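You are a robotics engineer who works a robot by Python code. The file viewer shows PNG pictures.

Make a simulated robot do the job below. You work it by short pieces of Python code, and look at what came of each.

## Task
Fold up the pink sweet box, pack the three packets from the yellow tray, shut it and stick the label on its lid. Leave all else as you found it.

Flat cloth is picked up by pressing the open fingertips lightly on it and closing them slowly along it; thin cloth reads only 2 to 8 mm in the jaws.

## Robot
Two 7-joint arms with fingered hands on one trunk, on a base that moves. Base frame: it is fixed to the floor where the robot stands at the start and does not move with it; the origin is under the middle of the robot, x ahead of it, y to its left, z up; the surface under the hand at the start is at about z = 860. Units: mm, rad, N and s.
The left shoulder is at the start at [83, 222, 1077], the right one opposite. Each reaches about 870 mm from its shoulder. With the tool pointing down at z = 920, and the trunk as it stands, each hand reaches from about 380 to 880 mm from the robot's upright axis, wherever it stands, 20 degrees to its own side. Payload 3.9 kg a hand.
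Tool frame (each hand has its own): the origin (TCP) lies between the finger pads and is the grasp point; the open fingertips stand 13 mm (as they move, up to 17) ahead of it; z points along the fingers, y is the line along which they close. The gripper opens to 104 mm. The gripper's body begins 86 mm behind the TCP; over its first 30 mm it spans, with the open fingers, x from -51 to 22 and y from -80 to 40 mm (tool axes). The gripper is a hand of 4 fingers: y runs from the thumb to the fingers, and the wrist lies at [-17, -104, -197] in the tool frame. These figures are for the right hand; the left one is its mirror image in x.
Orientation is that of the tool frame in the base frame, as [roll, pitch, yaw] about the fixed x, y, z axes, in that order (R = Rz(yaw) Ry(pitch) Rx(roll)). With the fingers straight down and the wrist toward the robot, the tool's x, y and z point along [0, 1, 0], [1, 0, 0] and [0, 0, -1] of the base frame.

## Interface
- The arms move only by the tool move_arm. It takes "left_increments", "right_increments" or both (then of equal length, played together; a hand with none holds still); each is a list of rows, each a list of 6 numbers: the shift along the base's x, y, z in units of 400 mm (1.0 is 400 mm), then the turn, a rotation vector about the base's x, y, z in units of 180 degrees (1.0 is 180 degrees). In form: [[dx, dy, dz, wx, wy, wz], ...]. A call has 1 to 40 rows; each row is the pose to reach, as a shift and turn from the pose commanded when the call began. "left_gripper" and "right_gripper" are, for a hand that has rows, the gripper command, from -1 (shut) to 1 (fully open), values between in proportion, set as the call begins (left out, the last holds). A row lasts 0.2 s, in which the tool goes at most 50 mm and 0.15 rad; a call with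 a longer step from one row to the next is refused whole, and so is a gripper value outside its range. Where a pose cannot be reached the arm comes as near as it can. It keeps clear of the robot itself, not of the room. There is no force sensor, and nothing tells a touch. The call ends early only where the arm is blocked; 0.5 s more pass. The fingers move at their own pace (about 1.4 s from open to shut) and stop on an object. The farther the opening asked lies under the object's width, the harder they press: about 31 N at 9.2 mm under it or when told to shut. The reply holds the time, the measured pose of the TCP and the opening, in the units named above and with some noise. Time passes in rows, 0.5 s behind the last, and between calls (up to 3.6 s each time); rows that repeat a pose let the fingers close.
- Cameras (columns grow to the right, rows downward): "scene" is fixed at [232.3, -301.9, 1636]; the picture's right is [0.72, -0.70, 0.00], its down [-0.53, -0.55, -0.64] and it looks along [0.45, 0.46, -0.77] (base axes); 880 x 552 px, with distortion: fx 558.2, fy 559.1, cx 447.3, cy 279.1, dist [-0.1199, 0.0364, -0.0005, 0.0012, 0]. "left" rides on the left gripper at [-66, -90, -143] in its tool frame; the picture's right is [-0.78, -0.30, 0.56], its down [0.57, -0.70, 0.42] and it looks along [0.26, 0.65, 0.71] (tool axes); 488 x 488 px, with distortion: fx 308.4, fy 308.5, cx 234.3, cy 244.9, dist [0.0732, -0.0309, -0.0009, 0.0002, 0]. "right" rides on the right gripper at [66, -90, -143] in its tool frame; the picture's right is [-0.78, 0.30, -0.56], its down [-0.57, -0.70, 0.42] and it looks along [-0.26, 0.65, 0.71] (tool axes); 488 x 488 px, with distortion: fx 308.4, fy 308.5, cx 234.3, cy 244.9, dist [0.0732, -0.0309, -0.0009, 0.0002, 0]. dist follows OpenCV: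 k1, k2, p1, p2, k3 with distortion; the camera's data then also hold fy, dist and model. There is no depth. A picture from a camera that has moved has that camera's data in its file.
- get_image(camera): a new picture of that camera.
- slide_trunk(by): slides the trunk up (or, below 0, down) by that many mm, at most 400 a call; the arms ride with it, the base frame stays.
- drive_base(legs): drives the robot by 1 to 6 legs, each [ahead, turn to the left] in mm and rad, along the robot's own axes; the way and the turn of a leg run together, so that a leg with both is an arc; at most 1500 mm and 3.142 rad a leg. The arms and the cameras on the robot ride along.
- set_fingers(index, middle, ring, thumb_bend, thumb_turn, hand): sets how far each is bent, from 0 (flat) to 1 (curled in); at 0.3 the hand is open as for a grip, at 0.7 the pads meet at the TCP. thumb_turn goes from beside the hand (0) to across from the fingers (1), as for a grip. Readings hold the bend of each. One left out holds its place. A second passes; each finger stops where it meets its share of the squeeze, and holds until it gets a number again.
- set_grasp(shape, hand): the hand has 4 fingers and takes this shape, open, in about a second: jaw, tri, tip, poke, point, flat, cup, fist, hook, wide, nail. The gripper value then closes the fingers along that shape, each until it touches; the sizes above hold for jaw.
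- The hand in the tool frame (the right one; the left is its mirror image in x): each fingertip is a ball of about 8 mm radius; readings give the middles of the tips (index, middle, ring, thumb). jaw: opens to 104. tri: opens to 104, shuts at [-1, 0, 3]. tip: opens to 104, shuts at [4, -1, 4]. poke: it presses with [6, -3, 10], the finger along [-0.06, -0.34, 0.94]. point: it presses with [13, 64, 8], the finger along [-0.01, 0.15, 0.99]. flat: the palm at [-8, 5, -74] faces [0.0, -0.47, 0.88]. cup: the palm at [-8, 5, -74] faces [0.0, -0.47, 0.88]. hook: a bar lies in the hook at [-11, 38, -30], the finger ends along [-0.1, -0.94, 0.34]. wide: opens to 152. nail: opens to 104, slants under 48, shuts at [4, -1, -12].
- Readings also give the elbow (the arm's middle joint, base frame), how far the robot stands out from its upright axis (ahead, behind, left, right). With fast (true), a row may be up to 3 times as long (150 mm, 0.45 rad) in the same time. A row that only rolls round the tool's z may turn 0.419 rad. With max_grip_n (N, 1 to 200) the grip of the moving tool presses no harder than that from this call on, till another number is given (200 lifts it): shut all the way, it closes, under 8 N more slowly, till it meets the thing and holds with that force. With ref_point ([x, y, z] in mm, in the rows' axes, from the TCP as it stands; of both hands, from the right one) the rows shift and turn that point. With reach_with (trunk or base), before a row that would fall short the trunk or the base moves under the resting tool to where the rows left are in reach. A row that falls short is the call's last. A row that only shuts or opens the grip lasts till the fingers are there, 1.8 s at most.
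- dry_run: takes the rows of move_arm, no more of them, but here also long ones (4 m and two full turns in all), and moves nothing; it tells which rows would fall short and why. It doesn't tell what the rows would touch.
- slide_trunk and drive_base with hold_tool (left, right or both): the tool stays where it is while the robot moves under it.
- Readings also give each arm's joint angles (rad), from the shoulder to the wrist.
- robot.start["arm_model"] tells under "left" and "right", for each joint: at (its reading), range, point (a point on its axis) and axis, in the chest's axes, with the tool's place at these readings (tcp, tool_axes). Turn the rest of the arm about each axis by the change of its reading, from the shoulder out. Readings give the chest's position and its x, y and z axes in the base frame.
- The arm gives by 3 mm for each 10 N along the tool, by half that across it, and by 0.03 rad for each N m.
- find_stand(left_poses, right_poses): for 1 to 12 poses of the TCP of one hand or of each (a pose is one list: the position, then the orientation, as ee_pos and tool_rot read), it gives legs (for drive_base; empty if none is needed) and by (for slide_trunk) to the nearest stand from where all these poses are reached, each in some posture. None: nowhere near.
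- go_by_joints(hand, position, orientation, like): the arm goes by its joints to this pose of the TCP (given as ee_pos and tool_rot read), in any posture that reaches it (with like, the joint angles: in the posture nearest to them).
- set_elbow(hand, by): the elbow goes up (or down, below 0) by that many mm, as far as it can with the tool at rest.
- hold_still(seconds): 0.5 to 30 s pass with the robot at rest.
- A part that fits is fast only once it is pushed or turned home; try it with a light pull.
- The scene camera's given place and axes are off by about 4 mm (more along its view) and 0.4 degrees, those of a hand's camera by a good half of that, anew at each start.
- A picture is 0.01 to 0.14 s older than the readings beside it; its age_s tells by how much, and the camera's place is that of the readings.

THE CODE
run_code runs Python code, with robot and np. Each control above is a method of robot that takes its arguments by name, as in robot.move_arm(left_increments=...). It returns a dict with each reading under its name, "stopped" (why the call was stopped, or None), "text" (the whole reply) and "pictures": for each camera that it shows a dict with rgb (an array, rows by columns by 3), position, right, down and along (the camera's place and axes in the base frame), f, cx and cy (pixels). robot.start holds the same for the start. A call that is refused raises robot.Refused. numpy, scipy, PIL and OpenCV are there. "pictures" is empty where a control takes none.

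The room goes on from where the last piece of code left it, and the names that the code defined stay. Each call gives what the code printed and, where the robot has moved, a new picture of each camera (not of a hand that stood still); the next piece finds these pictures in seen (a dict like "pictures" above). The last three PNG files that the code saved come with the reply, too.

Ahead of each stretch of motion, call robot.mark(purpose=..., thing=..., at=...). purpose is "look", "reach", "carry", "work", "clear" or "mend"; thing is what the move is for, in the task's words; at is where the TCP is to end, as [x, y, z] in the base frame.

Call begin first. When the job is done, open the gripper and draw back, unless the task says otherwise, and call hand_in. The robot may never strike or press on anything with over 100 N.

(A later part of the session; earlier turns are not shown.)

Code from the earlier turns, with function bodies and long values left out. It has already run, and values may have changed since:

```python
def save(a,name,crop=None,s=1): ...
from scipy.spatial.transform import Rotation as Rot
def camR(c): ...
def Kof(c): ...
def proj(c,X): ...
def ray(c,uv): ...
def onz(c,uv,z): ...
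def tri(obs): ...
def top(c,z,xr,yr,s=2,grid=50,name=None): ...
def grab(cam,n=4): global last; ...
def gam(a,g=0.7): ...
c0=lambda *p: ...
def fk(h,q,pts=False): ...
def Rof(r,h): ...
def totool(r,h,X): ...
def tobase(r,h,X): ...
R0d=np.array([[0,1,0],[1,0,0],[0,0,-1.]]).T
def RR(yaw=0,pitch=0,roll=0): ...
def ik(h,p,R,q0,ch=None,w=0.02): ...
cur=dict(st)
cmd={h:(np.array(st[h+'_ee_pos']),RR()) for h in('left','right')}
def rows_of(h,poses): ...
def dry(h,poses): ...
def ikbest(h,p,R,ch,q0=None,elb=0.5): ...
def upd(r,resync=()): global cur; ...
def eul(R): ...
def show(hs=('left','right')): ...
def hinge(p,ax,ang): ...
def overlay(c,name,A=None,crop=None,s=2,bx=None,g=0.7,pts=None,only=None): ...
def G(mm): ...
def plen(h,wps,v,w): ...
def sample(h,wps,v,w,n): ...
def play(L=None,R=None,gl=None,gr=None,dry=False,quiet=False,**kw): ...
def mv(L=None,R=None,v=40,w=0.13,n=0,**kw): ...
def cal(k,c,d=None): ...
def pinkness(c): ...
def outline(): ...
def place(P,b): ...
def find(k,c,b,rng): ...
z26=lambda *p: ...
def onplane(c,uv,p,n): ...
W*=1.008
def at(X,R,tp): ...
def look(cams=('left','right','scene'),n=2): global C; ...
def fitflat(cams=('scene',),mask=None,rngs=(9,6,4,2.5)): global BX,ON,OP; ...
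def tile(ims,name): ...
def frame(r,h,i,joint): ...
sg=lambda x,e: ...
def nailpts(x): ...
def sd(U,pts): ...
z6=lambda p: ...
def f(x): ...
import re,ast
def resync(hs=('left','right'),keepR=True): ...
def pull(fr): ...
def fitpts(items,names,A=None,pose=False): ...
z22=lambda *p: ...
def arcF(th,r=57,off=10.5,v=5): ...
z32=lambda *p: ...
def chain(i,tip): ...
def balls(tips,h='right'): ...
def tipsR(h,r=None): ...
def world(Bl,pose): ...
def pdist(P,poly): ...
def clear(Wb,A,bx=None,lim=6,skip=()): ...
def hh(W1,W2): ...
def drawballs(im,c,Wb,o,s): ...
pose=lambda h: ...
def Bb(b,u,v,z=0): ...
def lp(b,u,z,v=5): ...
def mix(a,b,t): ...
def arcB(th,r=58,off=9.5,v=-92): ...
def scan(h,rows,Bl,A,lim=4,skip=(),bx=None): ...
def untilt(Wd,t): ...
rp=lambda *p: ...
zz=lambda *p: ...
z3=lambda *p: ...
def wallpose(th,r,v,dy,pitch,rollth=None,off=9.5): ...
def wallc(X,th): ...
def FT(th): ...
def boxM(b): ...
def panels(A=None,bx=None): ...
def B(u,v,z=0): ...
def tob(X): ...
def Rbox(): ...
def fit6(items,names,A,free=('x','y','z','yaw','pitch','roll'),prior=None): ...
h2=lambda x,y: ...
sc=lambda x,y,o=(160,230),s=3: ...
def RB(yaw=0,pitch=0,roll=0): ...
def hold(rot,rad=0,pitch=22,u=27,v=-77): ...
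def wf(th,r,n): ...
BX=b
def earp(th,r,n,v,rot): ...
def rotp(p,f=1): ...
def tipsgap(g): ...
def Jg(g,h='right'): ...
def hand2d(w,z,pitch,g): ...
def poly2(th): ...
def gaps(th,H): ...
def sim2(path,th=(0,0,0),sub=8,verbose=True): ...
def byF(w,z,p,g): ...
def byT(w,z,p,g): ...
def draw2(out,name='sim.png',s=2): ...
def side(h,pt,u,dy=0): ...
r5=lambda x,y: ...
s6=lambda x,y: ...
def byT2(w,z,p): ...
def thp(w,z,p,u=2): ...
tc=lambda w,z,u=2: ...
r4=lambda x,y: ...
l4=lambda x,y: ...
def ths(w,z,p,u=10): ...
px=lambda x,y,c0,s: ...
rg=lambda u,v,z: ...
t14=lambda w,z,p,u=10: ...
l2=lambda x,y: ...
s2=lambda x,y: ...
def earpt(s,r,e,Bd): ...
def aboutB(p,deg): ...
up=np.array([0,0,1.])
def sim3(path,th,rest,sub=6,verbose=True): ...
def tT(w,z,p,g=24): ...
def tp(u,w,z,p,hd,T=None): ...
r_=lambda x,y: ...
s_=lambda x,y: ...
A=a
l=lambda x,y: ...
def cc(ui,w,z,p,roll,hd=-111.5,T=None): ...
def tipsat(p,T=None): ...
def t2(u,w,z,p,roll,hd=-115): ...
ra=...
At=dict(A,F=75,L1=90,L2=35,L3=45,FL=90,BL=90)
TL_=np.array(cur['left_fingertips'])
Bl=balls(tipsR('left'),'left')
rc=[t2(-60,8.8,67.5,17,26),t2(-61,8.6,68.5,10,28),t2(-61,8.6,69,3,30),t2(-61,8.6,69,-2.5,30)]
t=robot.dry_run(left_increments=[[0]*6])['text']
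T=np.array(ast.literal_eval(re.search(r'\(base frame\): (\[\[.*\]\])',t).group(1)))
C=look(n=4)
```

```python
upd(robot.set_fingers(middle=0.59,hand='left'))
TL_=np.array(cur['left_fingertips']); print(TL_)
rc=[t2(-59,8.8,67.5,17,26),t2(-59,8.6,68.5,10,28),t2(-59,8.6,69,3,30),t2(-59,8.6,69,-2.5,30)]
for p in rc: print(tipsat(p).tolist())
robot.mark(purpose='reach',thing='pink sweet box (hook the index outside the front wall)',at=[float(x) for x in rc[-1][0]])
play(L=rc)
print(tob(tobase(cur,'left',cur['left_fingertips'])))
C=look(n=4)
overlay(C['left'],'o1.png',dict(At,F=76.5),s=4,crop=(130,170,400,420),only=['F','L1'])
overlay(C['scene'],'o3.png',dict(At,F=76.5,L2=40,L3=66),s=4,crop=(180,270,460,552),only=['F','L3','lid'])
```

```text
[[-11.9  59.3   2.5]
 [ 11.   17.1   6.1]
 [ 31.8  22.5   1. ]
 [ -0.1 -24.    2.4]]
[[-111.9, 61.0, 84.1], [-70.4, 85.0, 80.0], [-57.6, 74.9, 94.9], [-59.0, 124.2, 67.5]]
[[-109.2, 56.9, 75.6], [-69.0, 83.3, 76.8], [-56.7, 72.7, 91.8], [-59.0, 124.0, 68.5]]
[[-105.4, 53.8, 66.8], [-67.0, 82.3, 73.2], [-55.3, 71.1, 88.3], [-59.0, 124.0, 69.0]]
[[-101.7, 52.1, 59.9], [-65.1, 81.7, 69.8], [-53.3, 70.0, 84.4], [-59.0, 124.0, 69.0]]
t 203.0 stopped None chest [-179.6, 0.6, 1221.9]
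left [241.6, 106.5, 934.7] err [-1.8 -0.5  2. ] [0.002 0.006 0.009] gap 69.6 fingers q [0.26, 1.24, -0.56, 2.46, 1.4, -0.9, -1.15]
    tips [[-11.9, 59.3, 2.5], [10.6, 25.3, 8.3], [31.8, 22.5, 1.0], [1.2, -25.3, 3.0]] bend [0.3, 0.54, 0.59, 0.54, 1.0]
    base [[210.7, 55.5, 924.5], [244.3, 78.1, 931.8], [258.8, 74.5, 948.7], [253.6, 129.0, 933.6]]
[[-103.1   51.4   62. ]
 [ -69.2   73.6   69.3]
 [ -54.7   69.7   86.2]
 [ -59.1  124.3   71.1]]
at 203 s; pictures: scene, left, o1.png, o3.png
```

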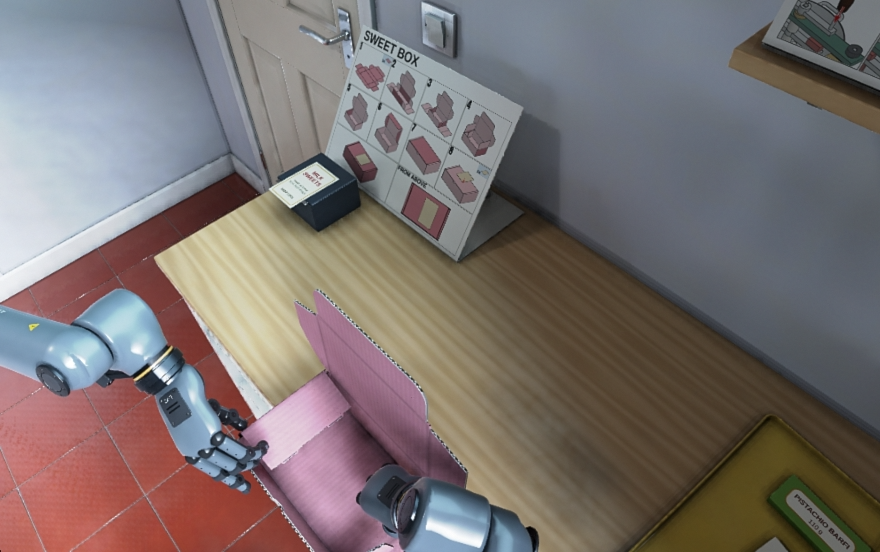

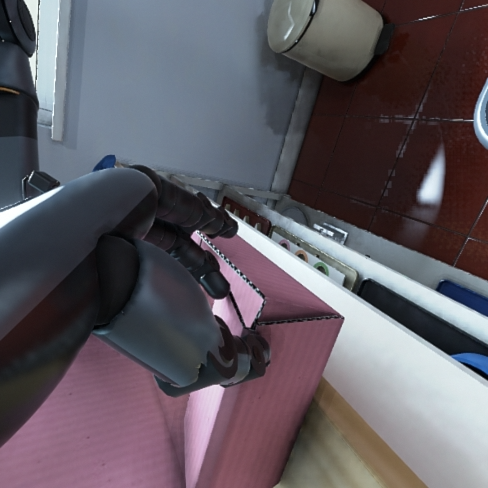

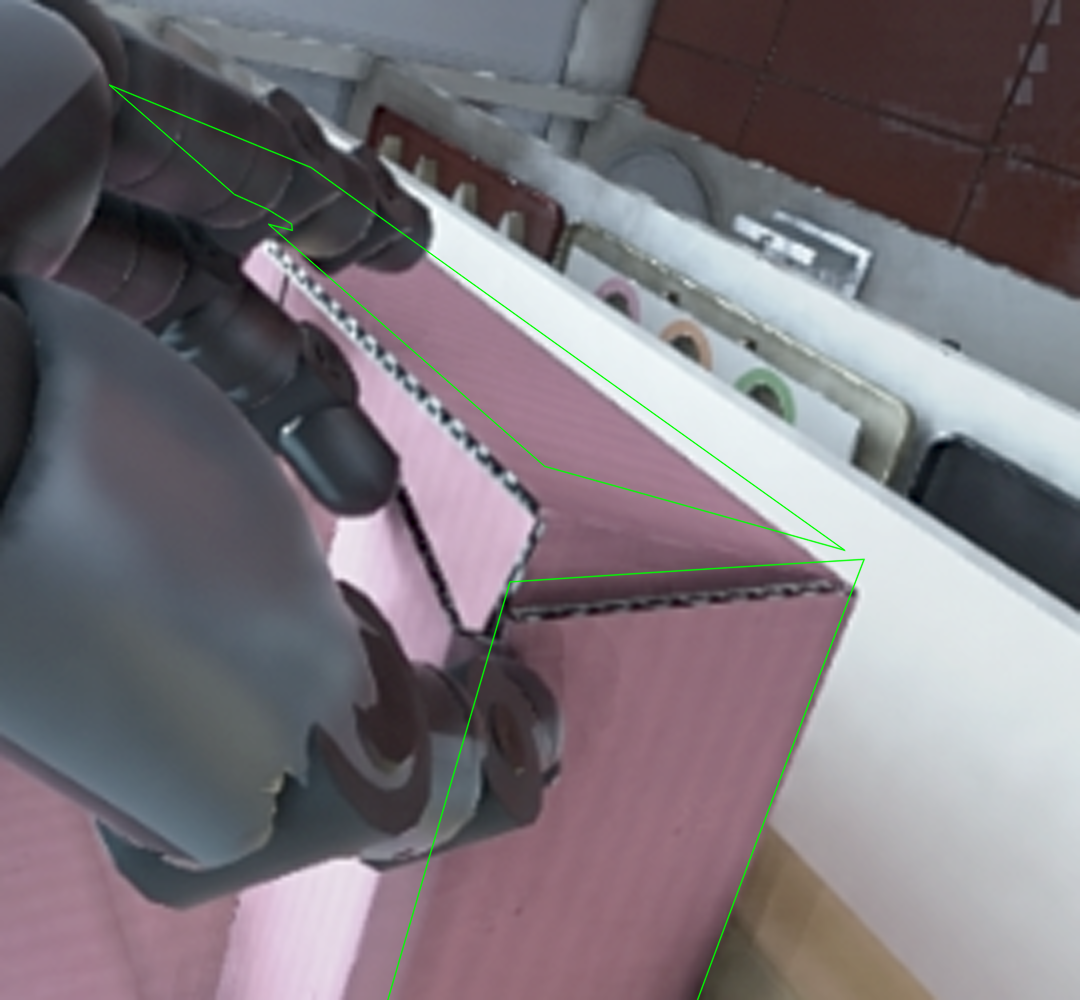

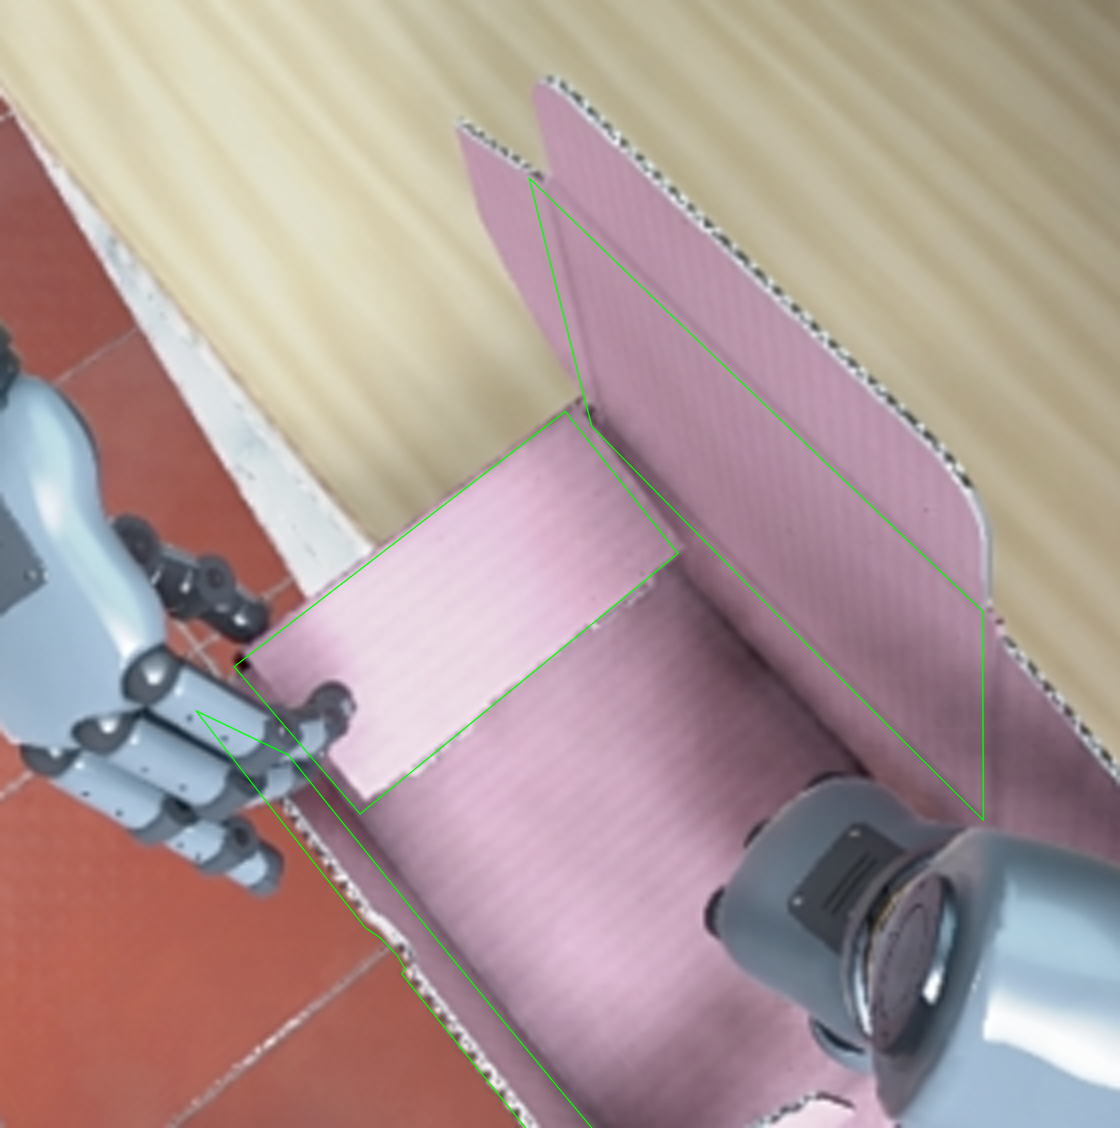

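```python
cl,cr,cs=C['left'],C['right'],C['scene']
save(gam(C['right']['rgb'],1.0),'r.png',crop=(60,0,440,260),s=3)
save(gam(C['left']['rgb'],0.7),'l.png',crop=(150,200,370,488),s=4)
```

```text
at 203 s; pictures: r.png, l.png
```

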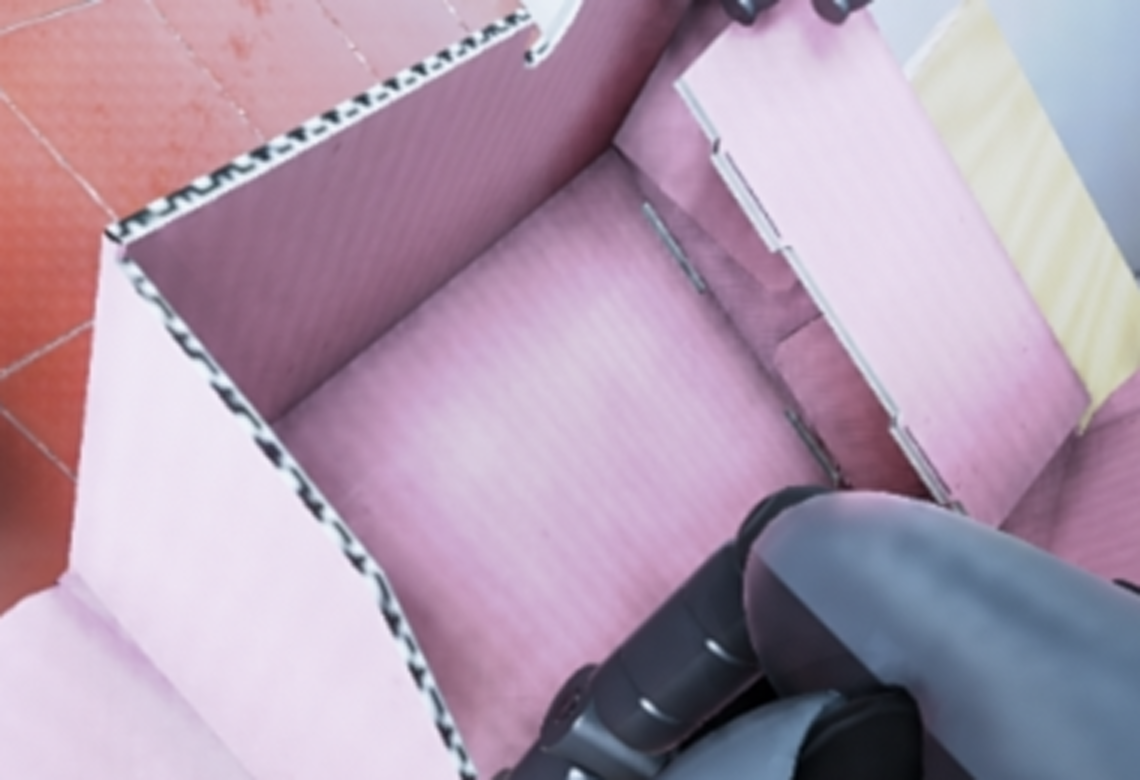

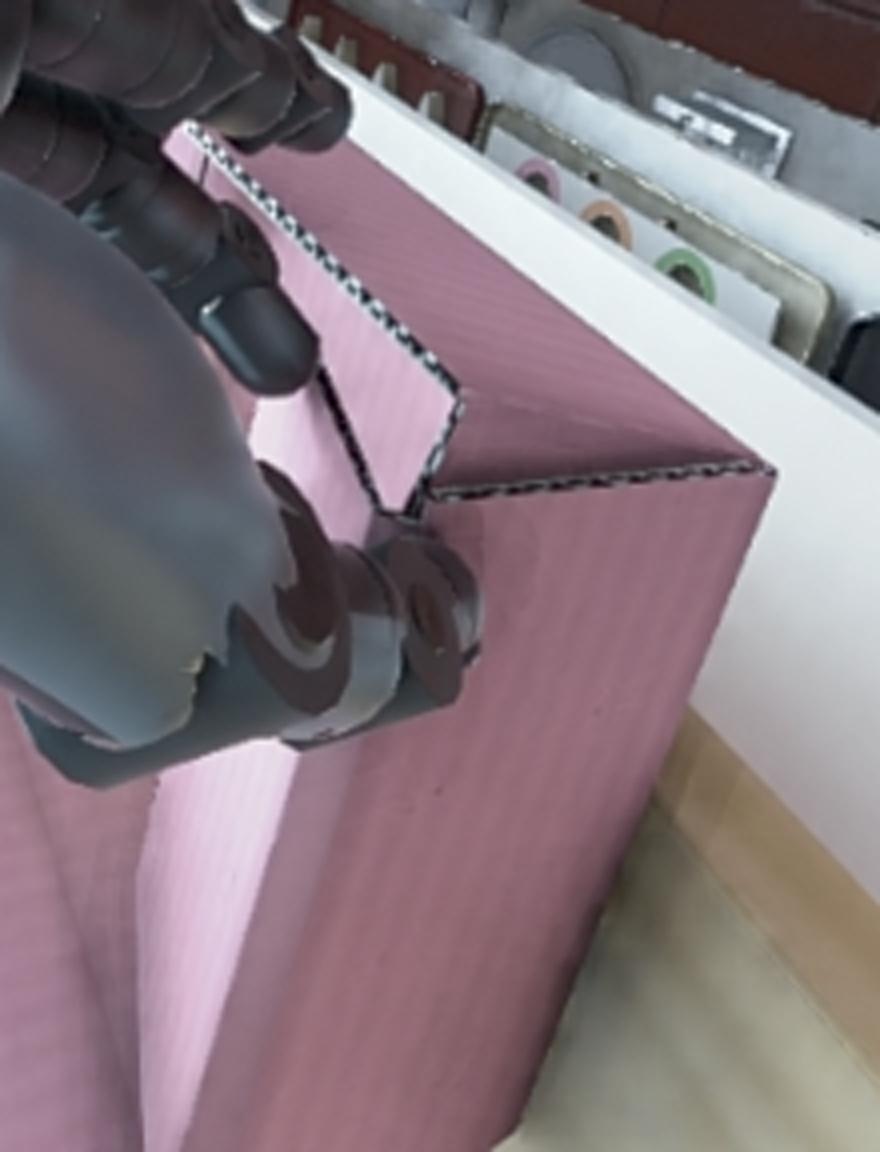

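```python
l=lambda x,y:px(x,y,(150,200),4); s_=lambda x,y:px(x,y,(180,270),4)
it=[(cl,'L1',0,l(770,468)),(cl,'L1',1,l(428,494)),(cl,'F',2,l(460,397)),(cl,'L2',1,l(380,513)),(cl,'L1',3,l(518,1133)),
(cr,'F',8,r_(112,236)),(cr,'F',0,r_(73,577)),(cr,'F',1,r_(614,147)),(cr,'slotcL-1',1,r_(646,204)),(cr,'slotcL-1',0,r_(704,290)),(cr,'slotcL1',0,r_(788,410)),(cr,'L3',1,r_(679,83)),(cr,'L3',3,r_(1088,402)),
(cs,'lid',2,s_(546,176)),(cs,'lid',3,s_(997,612)),(cs,'L3',1,s_(366,803)),(cs,'L3',2,s_(683,545))]
a,b=fit6(it,['F','B','L1','L2','L3'],dict(A,F=76,L1=90,L2=40,L3=66,FL=90),free=('x','y','z','yaw','pitch'))
old=dict(BX);BX.update(b);print(tob(tobase(cur,'left',cur['left_fingertips'])));BX.update(old)
```

```text
{'F': 76.1, 'B': 88.3, 'L1': 88.2, 'L2': 39.8, 'L3': 69.1} {'x': 318.2, 'y': 4.2, 'z': 862.6, 'yaw': -0.2, 'pitch': -0.2, 'roll': 0.0} res [0.6 3.  4.5 1.4 2.  1.3 3.7 3.5 3.7 3.1 3.2 2.  1.  0.9 0.8 0.6 1.1]
[[-107.5   51.    62.2]
 [ -73.9   73.7   69.5]
 [ -59.4   70.1   86.3]
 [ -64.7  124.6   71.3]]
at 203 s; pictures: none, as the robot has not moved
```

```python
A=a;BX.update(b);BX.update(pitch=0.,roll=0.)
du=Rbox()@np.array([1.,0,0]); dv=Rbox()@np.array([0,-1.,0])
pl,Rl=cmd['left']
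r2=[(pl+2*du+3.5*up,Rl),(pl+8*du+3.5*up+.5*dv,Rl),(pl+15*du+3*up+1*dv,Rl),(pl+21*du+2*up+1.5*dv,Rl)]
robot.mark(purpose='work',thing='pink sweet box (front wall upright)',at=[float(x) for x in r2[-1][0]])
play(L=r2)
print(tob(tobase(cur,'left',cur['left_fingertips'])))
C=look(n=4)
At=dict(A,F=87,L1=89,L2=45,L3=62)
overlay(C['left'],'o1.png',At,s=4,crop=(130,170,400,420),only=['F','L1'])
overlay(C['scene'],'o3.png',At,s=4,crop=(180,270,460,552),only=['F','L3','lid'])
overlay(C['right'],'o2.png',At,s=3,crop=(60,0,440,260),g=1,only=['F','FL','BL'])
```

```text
t 204.3 stopped None chest [-179.6, 0.9, 1221.8]
left [261.5, 103.5, 937.2] err [-2.9 -1.9  2.5] [0.007 0.004 0.01 ] gap 68.3 fingers q [0.32, 1.19, -0.58, 2.39, 1.41, -0.93, -1.16]
    tips [[-12.0, 58.7, 1.5], [10.6, 25.3, 8.3], [31.8, 22.5, 1.0], [0.2, -23.3, 2.0]] bend [0.31, 0.55, 0.59, 0.57, 1.0]
    base [[230.3, 53.3, 927.5], [264.2, 75.1, 934.2], [278.7, 71.4, 951.1], [271.5, 124.6, 936.5]]
[[-88.1  48.8  64.9]
 [-54.2  70.8  71.6]
 [-39.7  67.1  88.5]
 [-47.1 120.3  74. ]]
at 204 s; pictures: scene, left, o1.png, o3.png, o2.png
```

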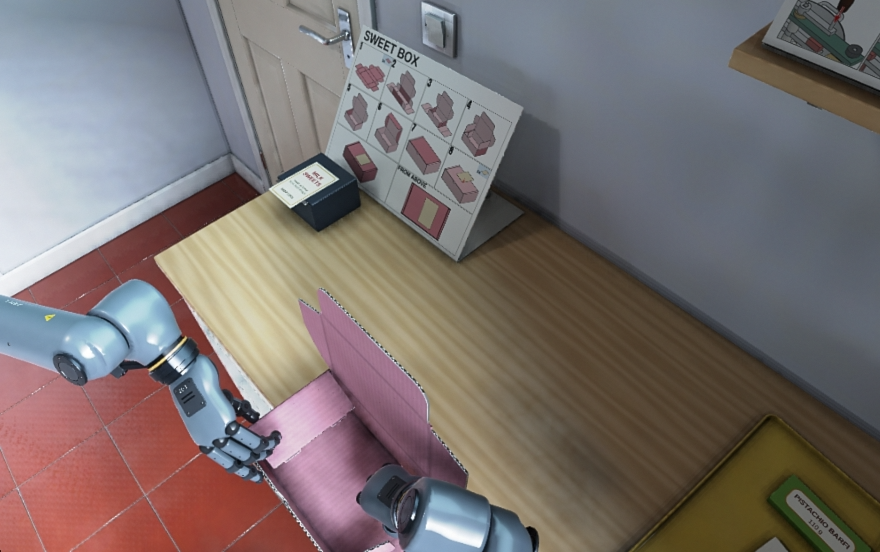

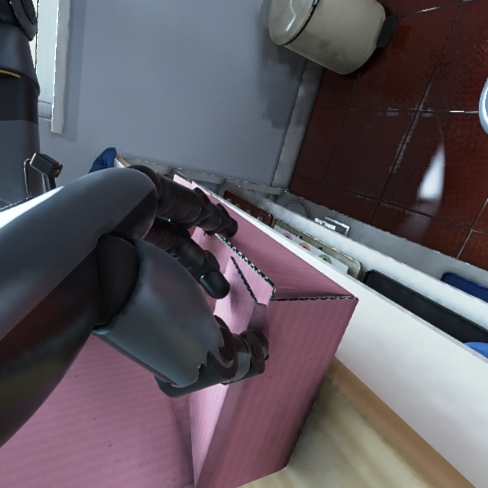

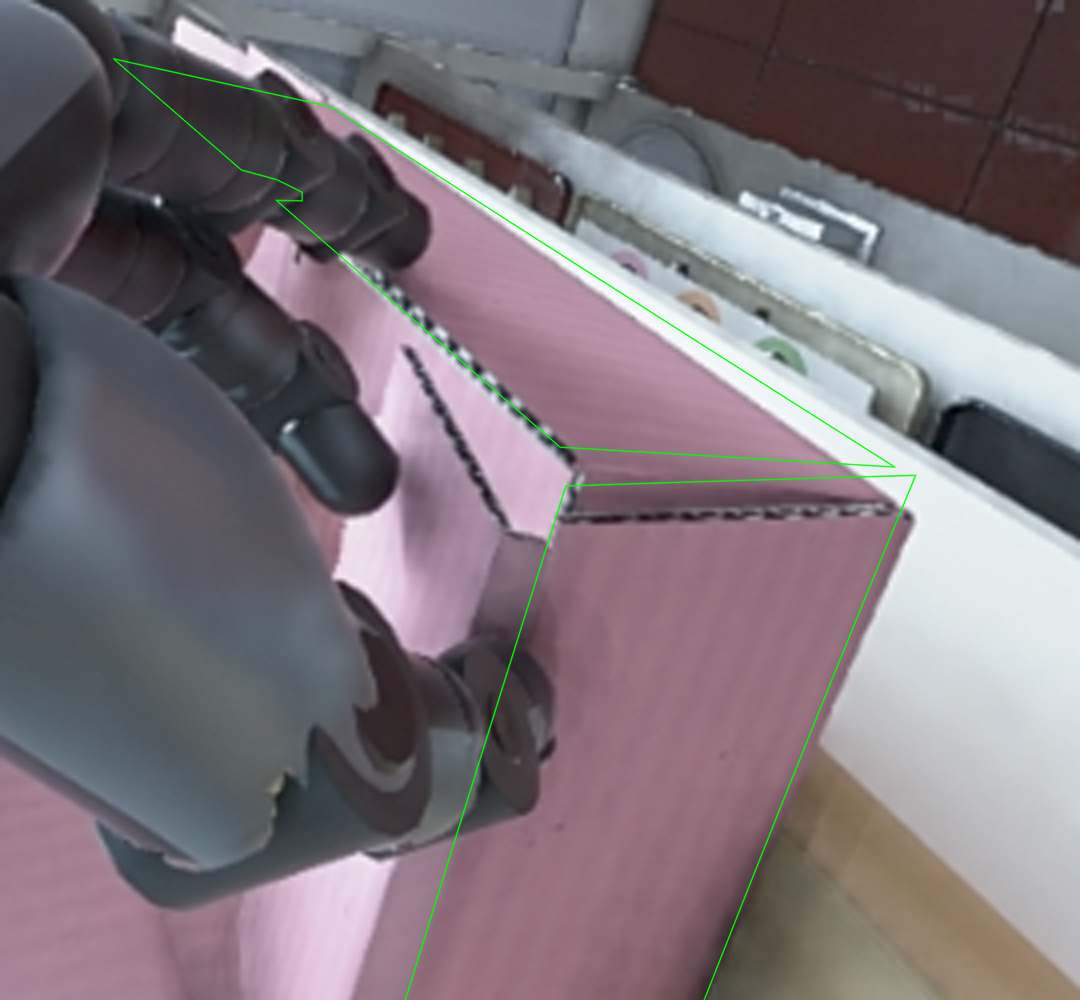

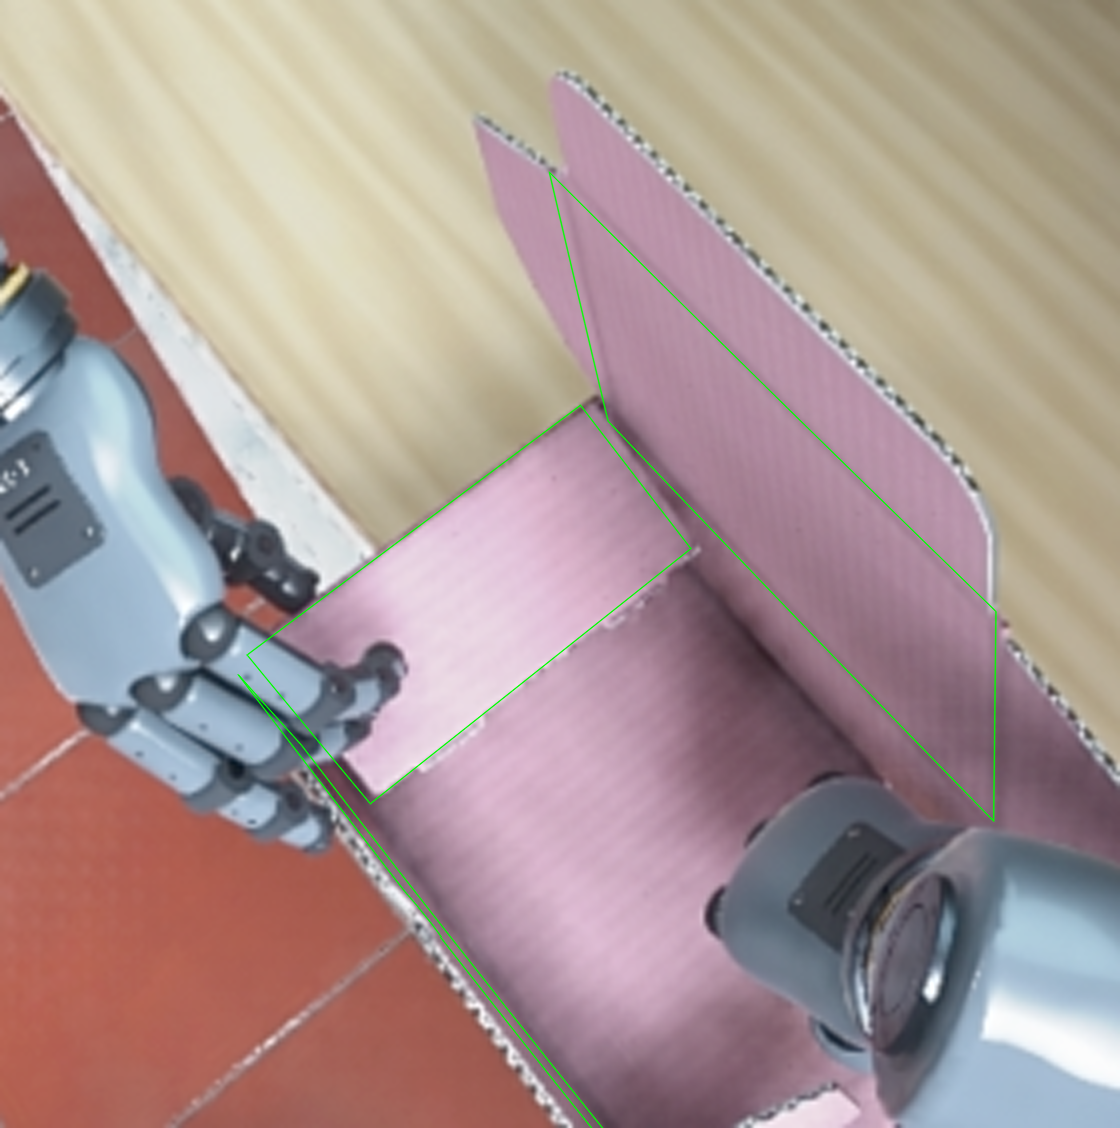

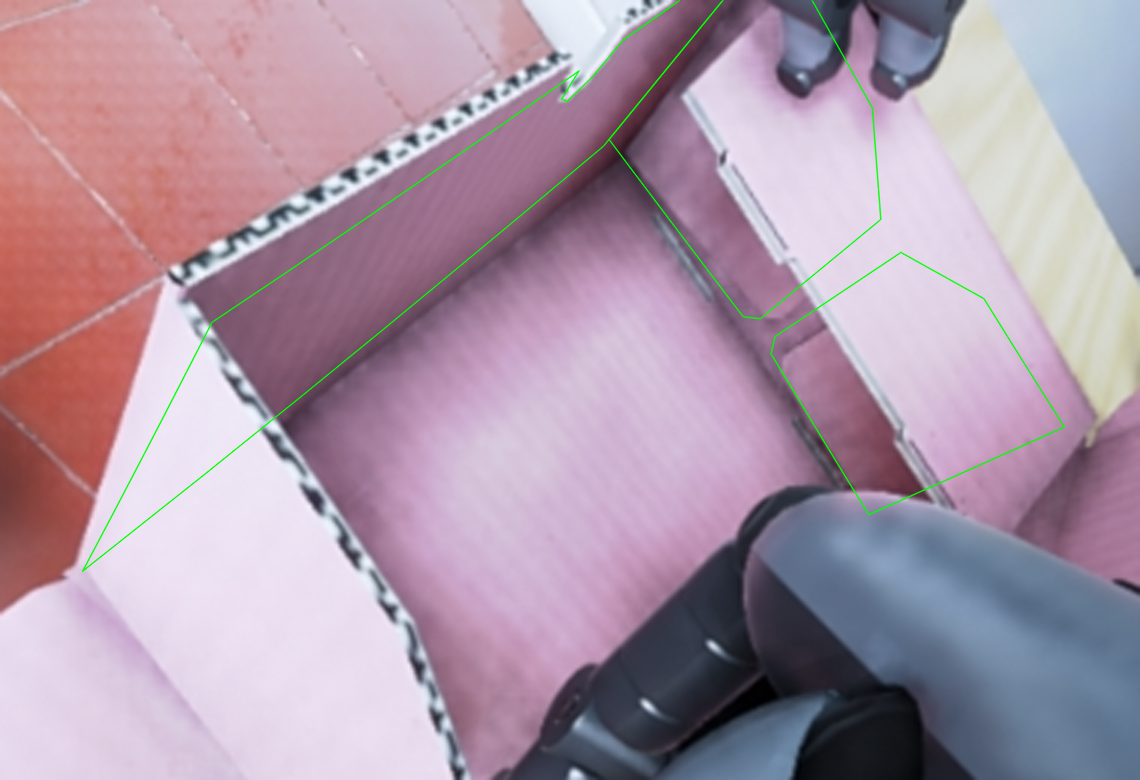

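```python
cl,cr,cs=C['left'],C['right'],C['scene']
l=lambda x,y:px(x,y,(130,170),4)
it=[(cl,'L1',0,l(905,513)),(cl,'L1',1,l(560,519)),(cl,'F',2,l(578,468)),(cl,'L2',1,l(510,533)),(cl,'L3',1,l(406,346)),
(cr,'F',8,r_(175,276)),(cr,'F',0,r_(80,570)),(cr,'F',1,r_(624,158)),(cr,'slotcL-1',1,r_(657,215)),(cr,'slotcL-1',0,r_(711,299)),(cr,'L3',1,r_(686,94)),(cr,'L3',3,r_(1094,412)),
(cs,'lid',2,s_(563,172)),(cs,'lid',3,s_(1002,620)),(cs,'L3',1,s_(380,797)),(cs,'L3',2,s_(698,548))]
a,b=fit6(it,['F','B','L1','L2','L3'],A,free=('x','y','z','yaw'))
A=a;BX.update(b);print(tob(tobase(cur,'left',cur['left_fingertips'])))
```

```text
{'F': 82.4, 'B': 88.5, 'L1': 89.1, 'L2': 37.8, 'L3': 70.1} {'x': 320.7, 'y': 3.6, 'z': 862.4, 'yaw': -1.6, 'pitch': 0.0, 'roll': 0.0} res [1.5 1.9 4.7 1.6 1.1 0.9 2.5 3.1 3.9 3.3 1.2 1.7 0.7 0.7 1.4 1. ]
[[-91.7  47.1  65.1]
 [-58.4  69.9  71.8]
 [-43.8  66.6  88.7]
 [-52.6 119.6  74.2]]
at 204 s; pictures: none, as the robot has not moved
```

```python
def rel(h,d=(0,0,0),rv=(0,0,0),pt=None,base=None):
    "shift d (box axes) and rotation rv (deg, box axes) about tool point pt, from the commanded pose"
    p,R=base or cmd[h];M=Rbox();Q=Rot.from_rotvec(M@np.radians(rv)).as_matrix();pt=np.zeros(3) if pt is None else np.array(pt)
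    c=p+R@pt+M@np.array(d,float);return (c-Q@R@pt,Q@R)
TL_=np.array(cur['left_fingertips']); act=pose('left')
steps=[((0,.7,-2),(0,0,2.5)),((0,1.2,-5),(0,0,5)),((0,1.2,-9),(0,0,6))]
for d,rv in steps: print(tipsat(rel('left',d,rv,TL_[3],act)).tolist())
r3=[rel('left',d,rv,TL_[3]) for d,rv in steps]
robot.mark(purpose='work',thing='pink sweet box (roll the left inner wall over)',at=[float(x) for x in r3[-1][0]])
play(L=r3)
print(tob(tobase(cur,'left',cur['left_fingertips'])))
C=look(n=4)
At=dict(A,F=87,L1=90,L2=55,L3=66)
overlay(C['left'],'o1.png',At,s=4,crop=(130,170,400,420),only=['F','L1'])
overlay(C['scene'],'o3.png',At,s=4,crop=(180,270,460,552),only=['F','L3','lid'])
overlay(C['right'],'o2.png',At,s=3,crop=(60,0,440,260),g=1,only=['F','L3'])
```

```text
[[-88.5, 46.2, 63.1], [-56.3, 70.4, 69.8], [-41.5, 67.8, 86.7], [-52.6, 120.3, 72.2]]
[[-85.2, 45.2, 60.1], [-54.1, 70.8, 66.8], [-39.3, 68.8, 83.7], [-52.6, 120.8, 69.2]]
[[-83.9, 44.6, 56.1], [-53.2, 70.8, 62.8], [-38.3, 69.0, 79.7], [-52.6, 120.8, 65.2]]
t 205.4 stopped None chest [-179.7, 1.1, 1221.8]
left [266.0, 105.1, 927.4] err [-0.7 -0.6  1.7] [0.004 0.01  0.002] gap 70.5 fingers q [0.29, 1.18, -0.61, 2.4, 1.28, -0.89, -1.04]
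    tips [[-12.0, 58.7, 1.5], [11.5, 25.9, 7.3], [31.8, 22.5, 1.0], [0.2, -24.8, 2.7]] bend [0.31, 0.54, 0.59, 0.56, 1.0]
    base [[239.8, 52.0, 917.9], [271.5, 76.4, 925.7], [286.3, 74.9, 941.3], [274.6, 128.5, 926.1]]
[[-82.2  46.2  55.5]
 [-51.2  71.4  63.3]
 [-36.3  70.3  78.9]
 [-49.5 123.5  63.7]]
at 206 s; pictures: scene, left, o1.png, o3.png, o2.png
```

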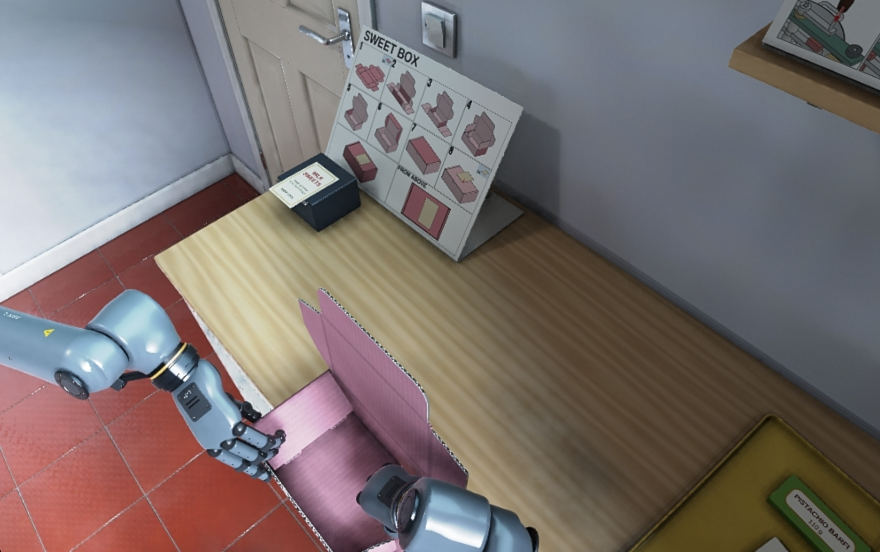

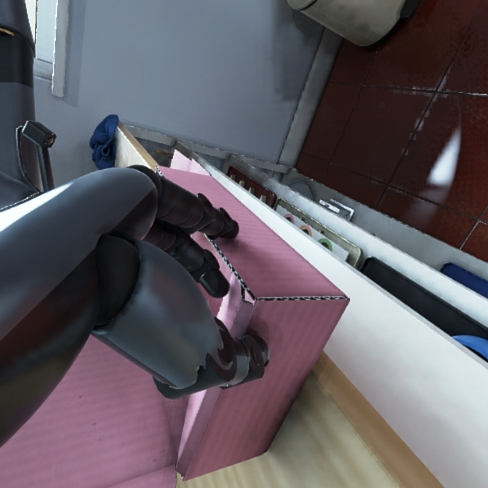

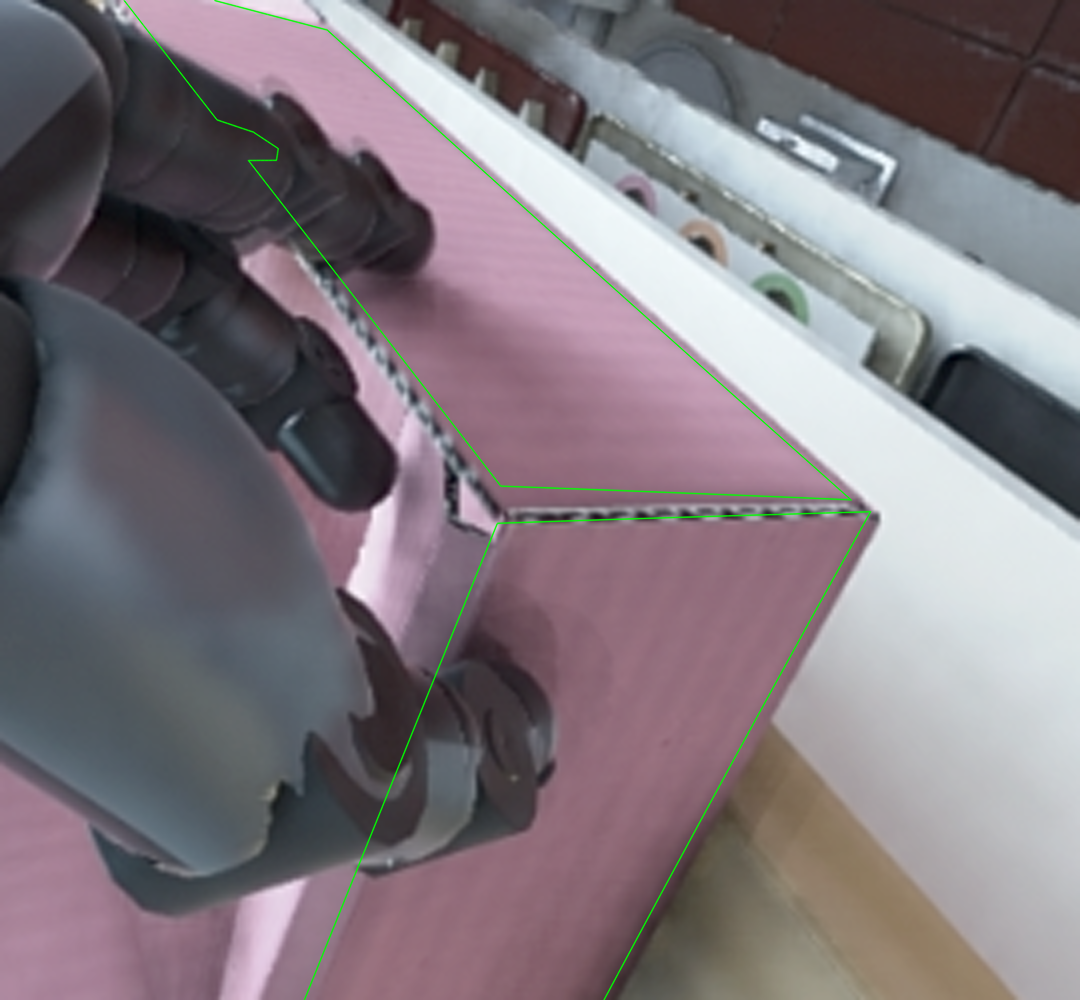

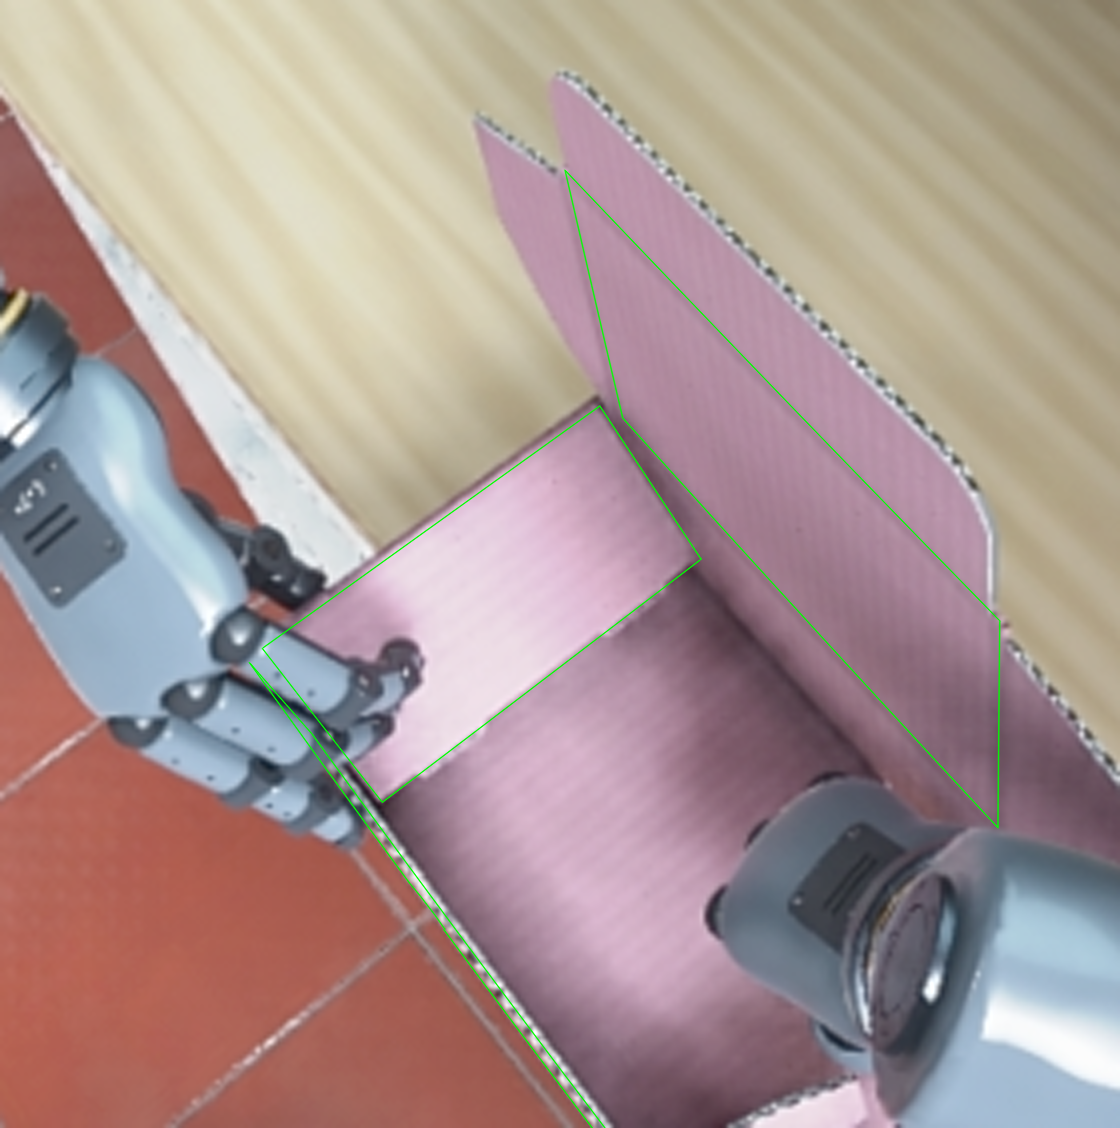

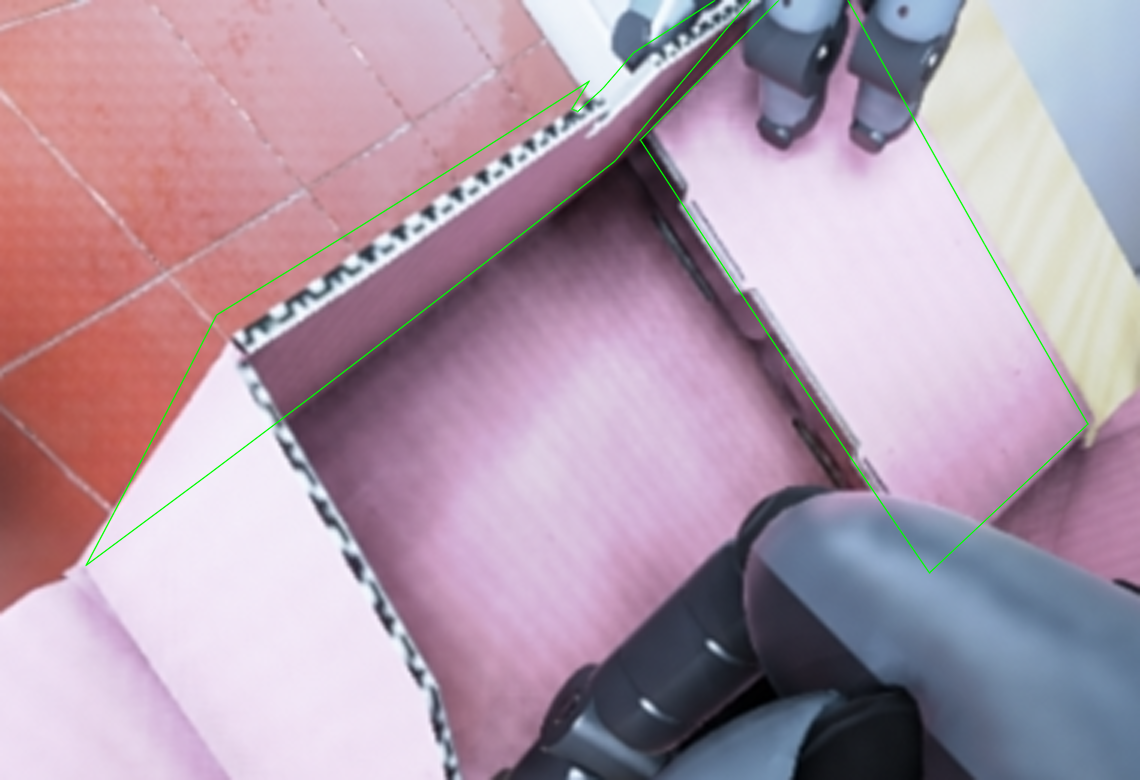

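```python
TL_=np.array(cur['left_fingertips']); act=pose('left')
def hpr(R):
    e=Rot.from_matrix(Rbox().T@R@R0d.T).as_euler('ZXY',degrees=True);return e[0],-e[2],e[1]
print(np.round(hpr(act[1]),1),np.round(hpr(cmd['left'][1]),1))
Topen=tipsR('left'); Tcl=Topen.copy(); Tcl[1]=[-11,0,2.5]; Tcl[2]=[-30,-5,-2]
for hd,roll,z in [(-107,12,48),(-107,6,40),(-110,6,40),(-110,4,36),(-112,6,36)]:
    p=cc(-84,8.3,z,-1,roll,hd)
    print(hd,roll,z,tipsat(p).tolist())
    for T,At in((Topen,dict(A,F=88.5,L1=90,L2=68,L3=70)),(Tcl,dict(A,F=88.5,L1=90,L2=88,L3=90))):
        S,N=world(balls(T,'left'),p);P=panels(At);o={}
        for pn in('F','L3','L2','L1'):
            d=pdist(S[:,:3],P[pn])-S[:,3]-1
            for f in('ind','mid','rin','thu'):
                m=np.array([n[:3]==f for n in N]);i=np.argmin(d[m])
                if d[m][i]<5:o[pn+':'+str(N[m][i])]=round(float(d[m][i]),1)
        print('   ',o)
```

```text
[-106.5   -2.6   29.4] [-106.6   -2.5   30. ]
-107 12 48 [[-84.0, 47.3, 45.2], [-51.4, 71.8, 45.0], [-32.7, 69.5, 55.4], [-48.2, 123.7, 48.0]]
    {'F:indexT': -0.2, 'F:middle1': 3.2, 'L3:middleT': 1.0, 'L1:thumbT': -1.1}
    {'F:indexT': -0.2, 'L3:middleT': 2.0, 'L3:ringT': 3.3, 'L1:thumbT': -1.1}
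-107 6 40 [[-84.0, 47.4, 38.5], [-51.5, 71.9, 35.7], [-31.9, 69.3, 44.2], [-48.0, 123.7, 40.0]]
    {'F:index1': -1.0, 'F:middle1': 4.0, 'L3:middleT': -5.3, 'L3:ringT': 2.8, 'L1:thumbT': -1.1}
    {'F:index1': -1.0, 'L3:middleT': 1.8, 'L3:ringT': 3.2, 'L1:thumbT': -1.1}
-110 6 40 [[-84.0, 49.4, 38.5], [-50.3, 72.1, 35.7], [-30.8, 68.5, 44.2], [-44.1, 123.7, 40.0]]
    {'F:index1': -1.2, 'F:middle1': 4.3, 'L3:middleT': -5.5, 'L3:ringT': 3.3, 'L1:thumbT': -1.1}
    {'F:index1': -1.2, 'L3:middleT': 1.9, 'L3:ringT': 4.3, 'L1:thumbT': -1.1}
-110 4 36 [[-84.0, 49.4, 34.9], [-50.4, 72.2, 31.3], [-30.6, 68.5, 39.1], [-44.0, 123.7, 36.0]]
    {'F:index1': -2.8, 'F:middle1': 3.9, 'L3:middleT': -8.5, 'L3:ringT': -0.1, 'L1:thumbT': -1.1}
    {'F:index1': -2.8, 'L3:middleT': 1.7, 'L3:ringT': 4.2, 'L1:thumbT': -1.1}
-112 6 36 [[-84.0, 50.8, 34.5], [-49.5, 72.4, 31.7], [-30.2, 68.1, 40.2], [-41.5, 123.7, 36.0]]
    {'F:index1': -2.0, 'F:middle1': 2.9, 'L3:middleT': -8.4, 'L3:ringT': 1.0, 'L1:thumbT': -1.1}
    {'F:index1': -2.0, 'L3:middleT': 1.8, 'L3:ringT': 4.9, 'L1:thumbT': -1.1}
at 206 s; pictures: none, as the robot has not moved
```

```python
off=np.array([-.7,-.6,1.2])
def go(p): return (p[0]-off,p[1])
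s1=[go(cc(-83.5,8.3,58,-2,23,-106.7)),go(cc(-84,8.3,52,-1.5,16,-107))]
s2=[go(cc(-84.5,8.3,46,-1,11,-107)),go(cc(-85,8.3,40,-1,7,-107))]
robot.mark(purpose='work',thing='pink sweet box (roll the left inner wall over)',at=[float(x) for x in s2[-1][0]])
play(L=s1); e=np.array(cur['left_ee_pos'])-cmd['left'][0]
print(tob(tobase(cur,'left',cur['left_fingertips'])))
if e[2]<4.5:
    play(L=s2); print(tob(tobase(cur,'left',cur['left_fingertips'])))
C=look(n=4)
At=dict(A,F=88.5,L1=90,L2=68,L3=72)
overlay(C['left'],'o1.png',At,s=4,crop=(130,170,400,420),only=['F','L1'])
overlay(C['scene'],'o3.png',At,s=4,crop=(180,270,460,552),only=['F','L3','lid'])
overlay(C['right'],'o2.png',None,s=4,crop=(200,0,440,200),g=.9)
```

```text
t 206.6 stopped None chest [-179.2, 0.9, 1221.8]
left [267.9, 105.8, 914.8] err [ 0.3 -0.1 -0.3] [0.011 0.001 0.009] gap 67.7 fingers q [0.46, 1.09, -0.67, 2.25, 1.47, -1.1, -1.0]
    tips [[-11.9, 56.8, 3.0], [11.5, 25.9, 7.3], [31.8, 22.5, 1.0], [0.2, -24.8, 2.7]] bend [0.31, 0.54, 0.59, 0.56, 1.0]
    base [[240.6, 55.2, 906.7], [272.5, 77.3, 910.0], [290.4, 74.7, 921.7], [276.3, 129.2, 913.1]]
[[-81.5  49.3  44.3]
 [-50.2  72.3  47.6]
 [-32.2  70.3  59.3]
 [-47.8 124.3  50.7]]
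t 207.5 stopped None chest [-179.5, 1.1, 1221.8]
left [268.9, 105.6, 904.0] err [ 1.5 -0.2  0.6] [0.006 0.007 0.01 ] gap 72.2 fingers q [0.55, 1.02, -0.72, 2.12, 1.57, -1.22, -0.98]
    tips [[-11.9, 59.7, 1.9], [11.5, 25.9, 7.3], [31.8, 22.5, 1.0], [0.6, -25.4, 2.9]] bend [0.28, 0.54, 0.59, 0.55, 1.0]
    base [[239.5, 52.4, 899.5], [272.6, 77.3, 897.5], [292.1, 74.4, 906.2], [277.6, 129.5, 901.7]]
[[-82.5  46.6  37.2]
 [-50.1  72.3  35.1]
 [-30.5  70.   43.8]
 [-46.6 124.7  39.3]]
at 207 s; pictures: scene, left, o1.png, o3.png, o2.png
```

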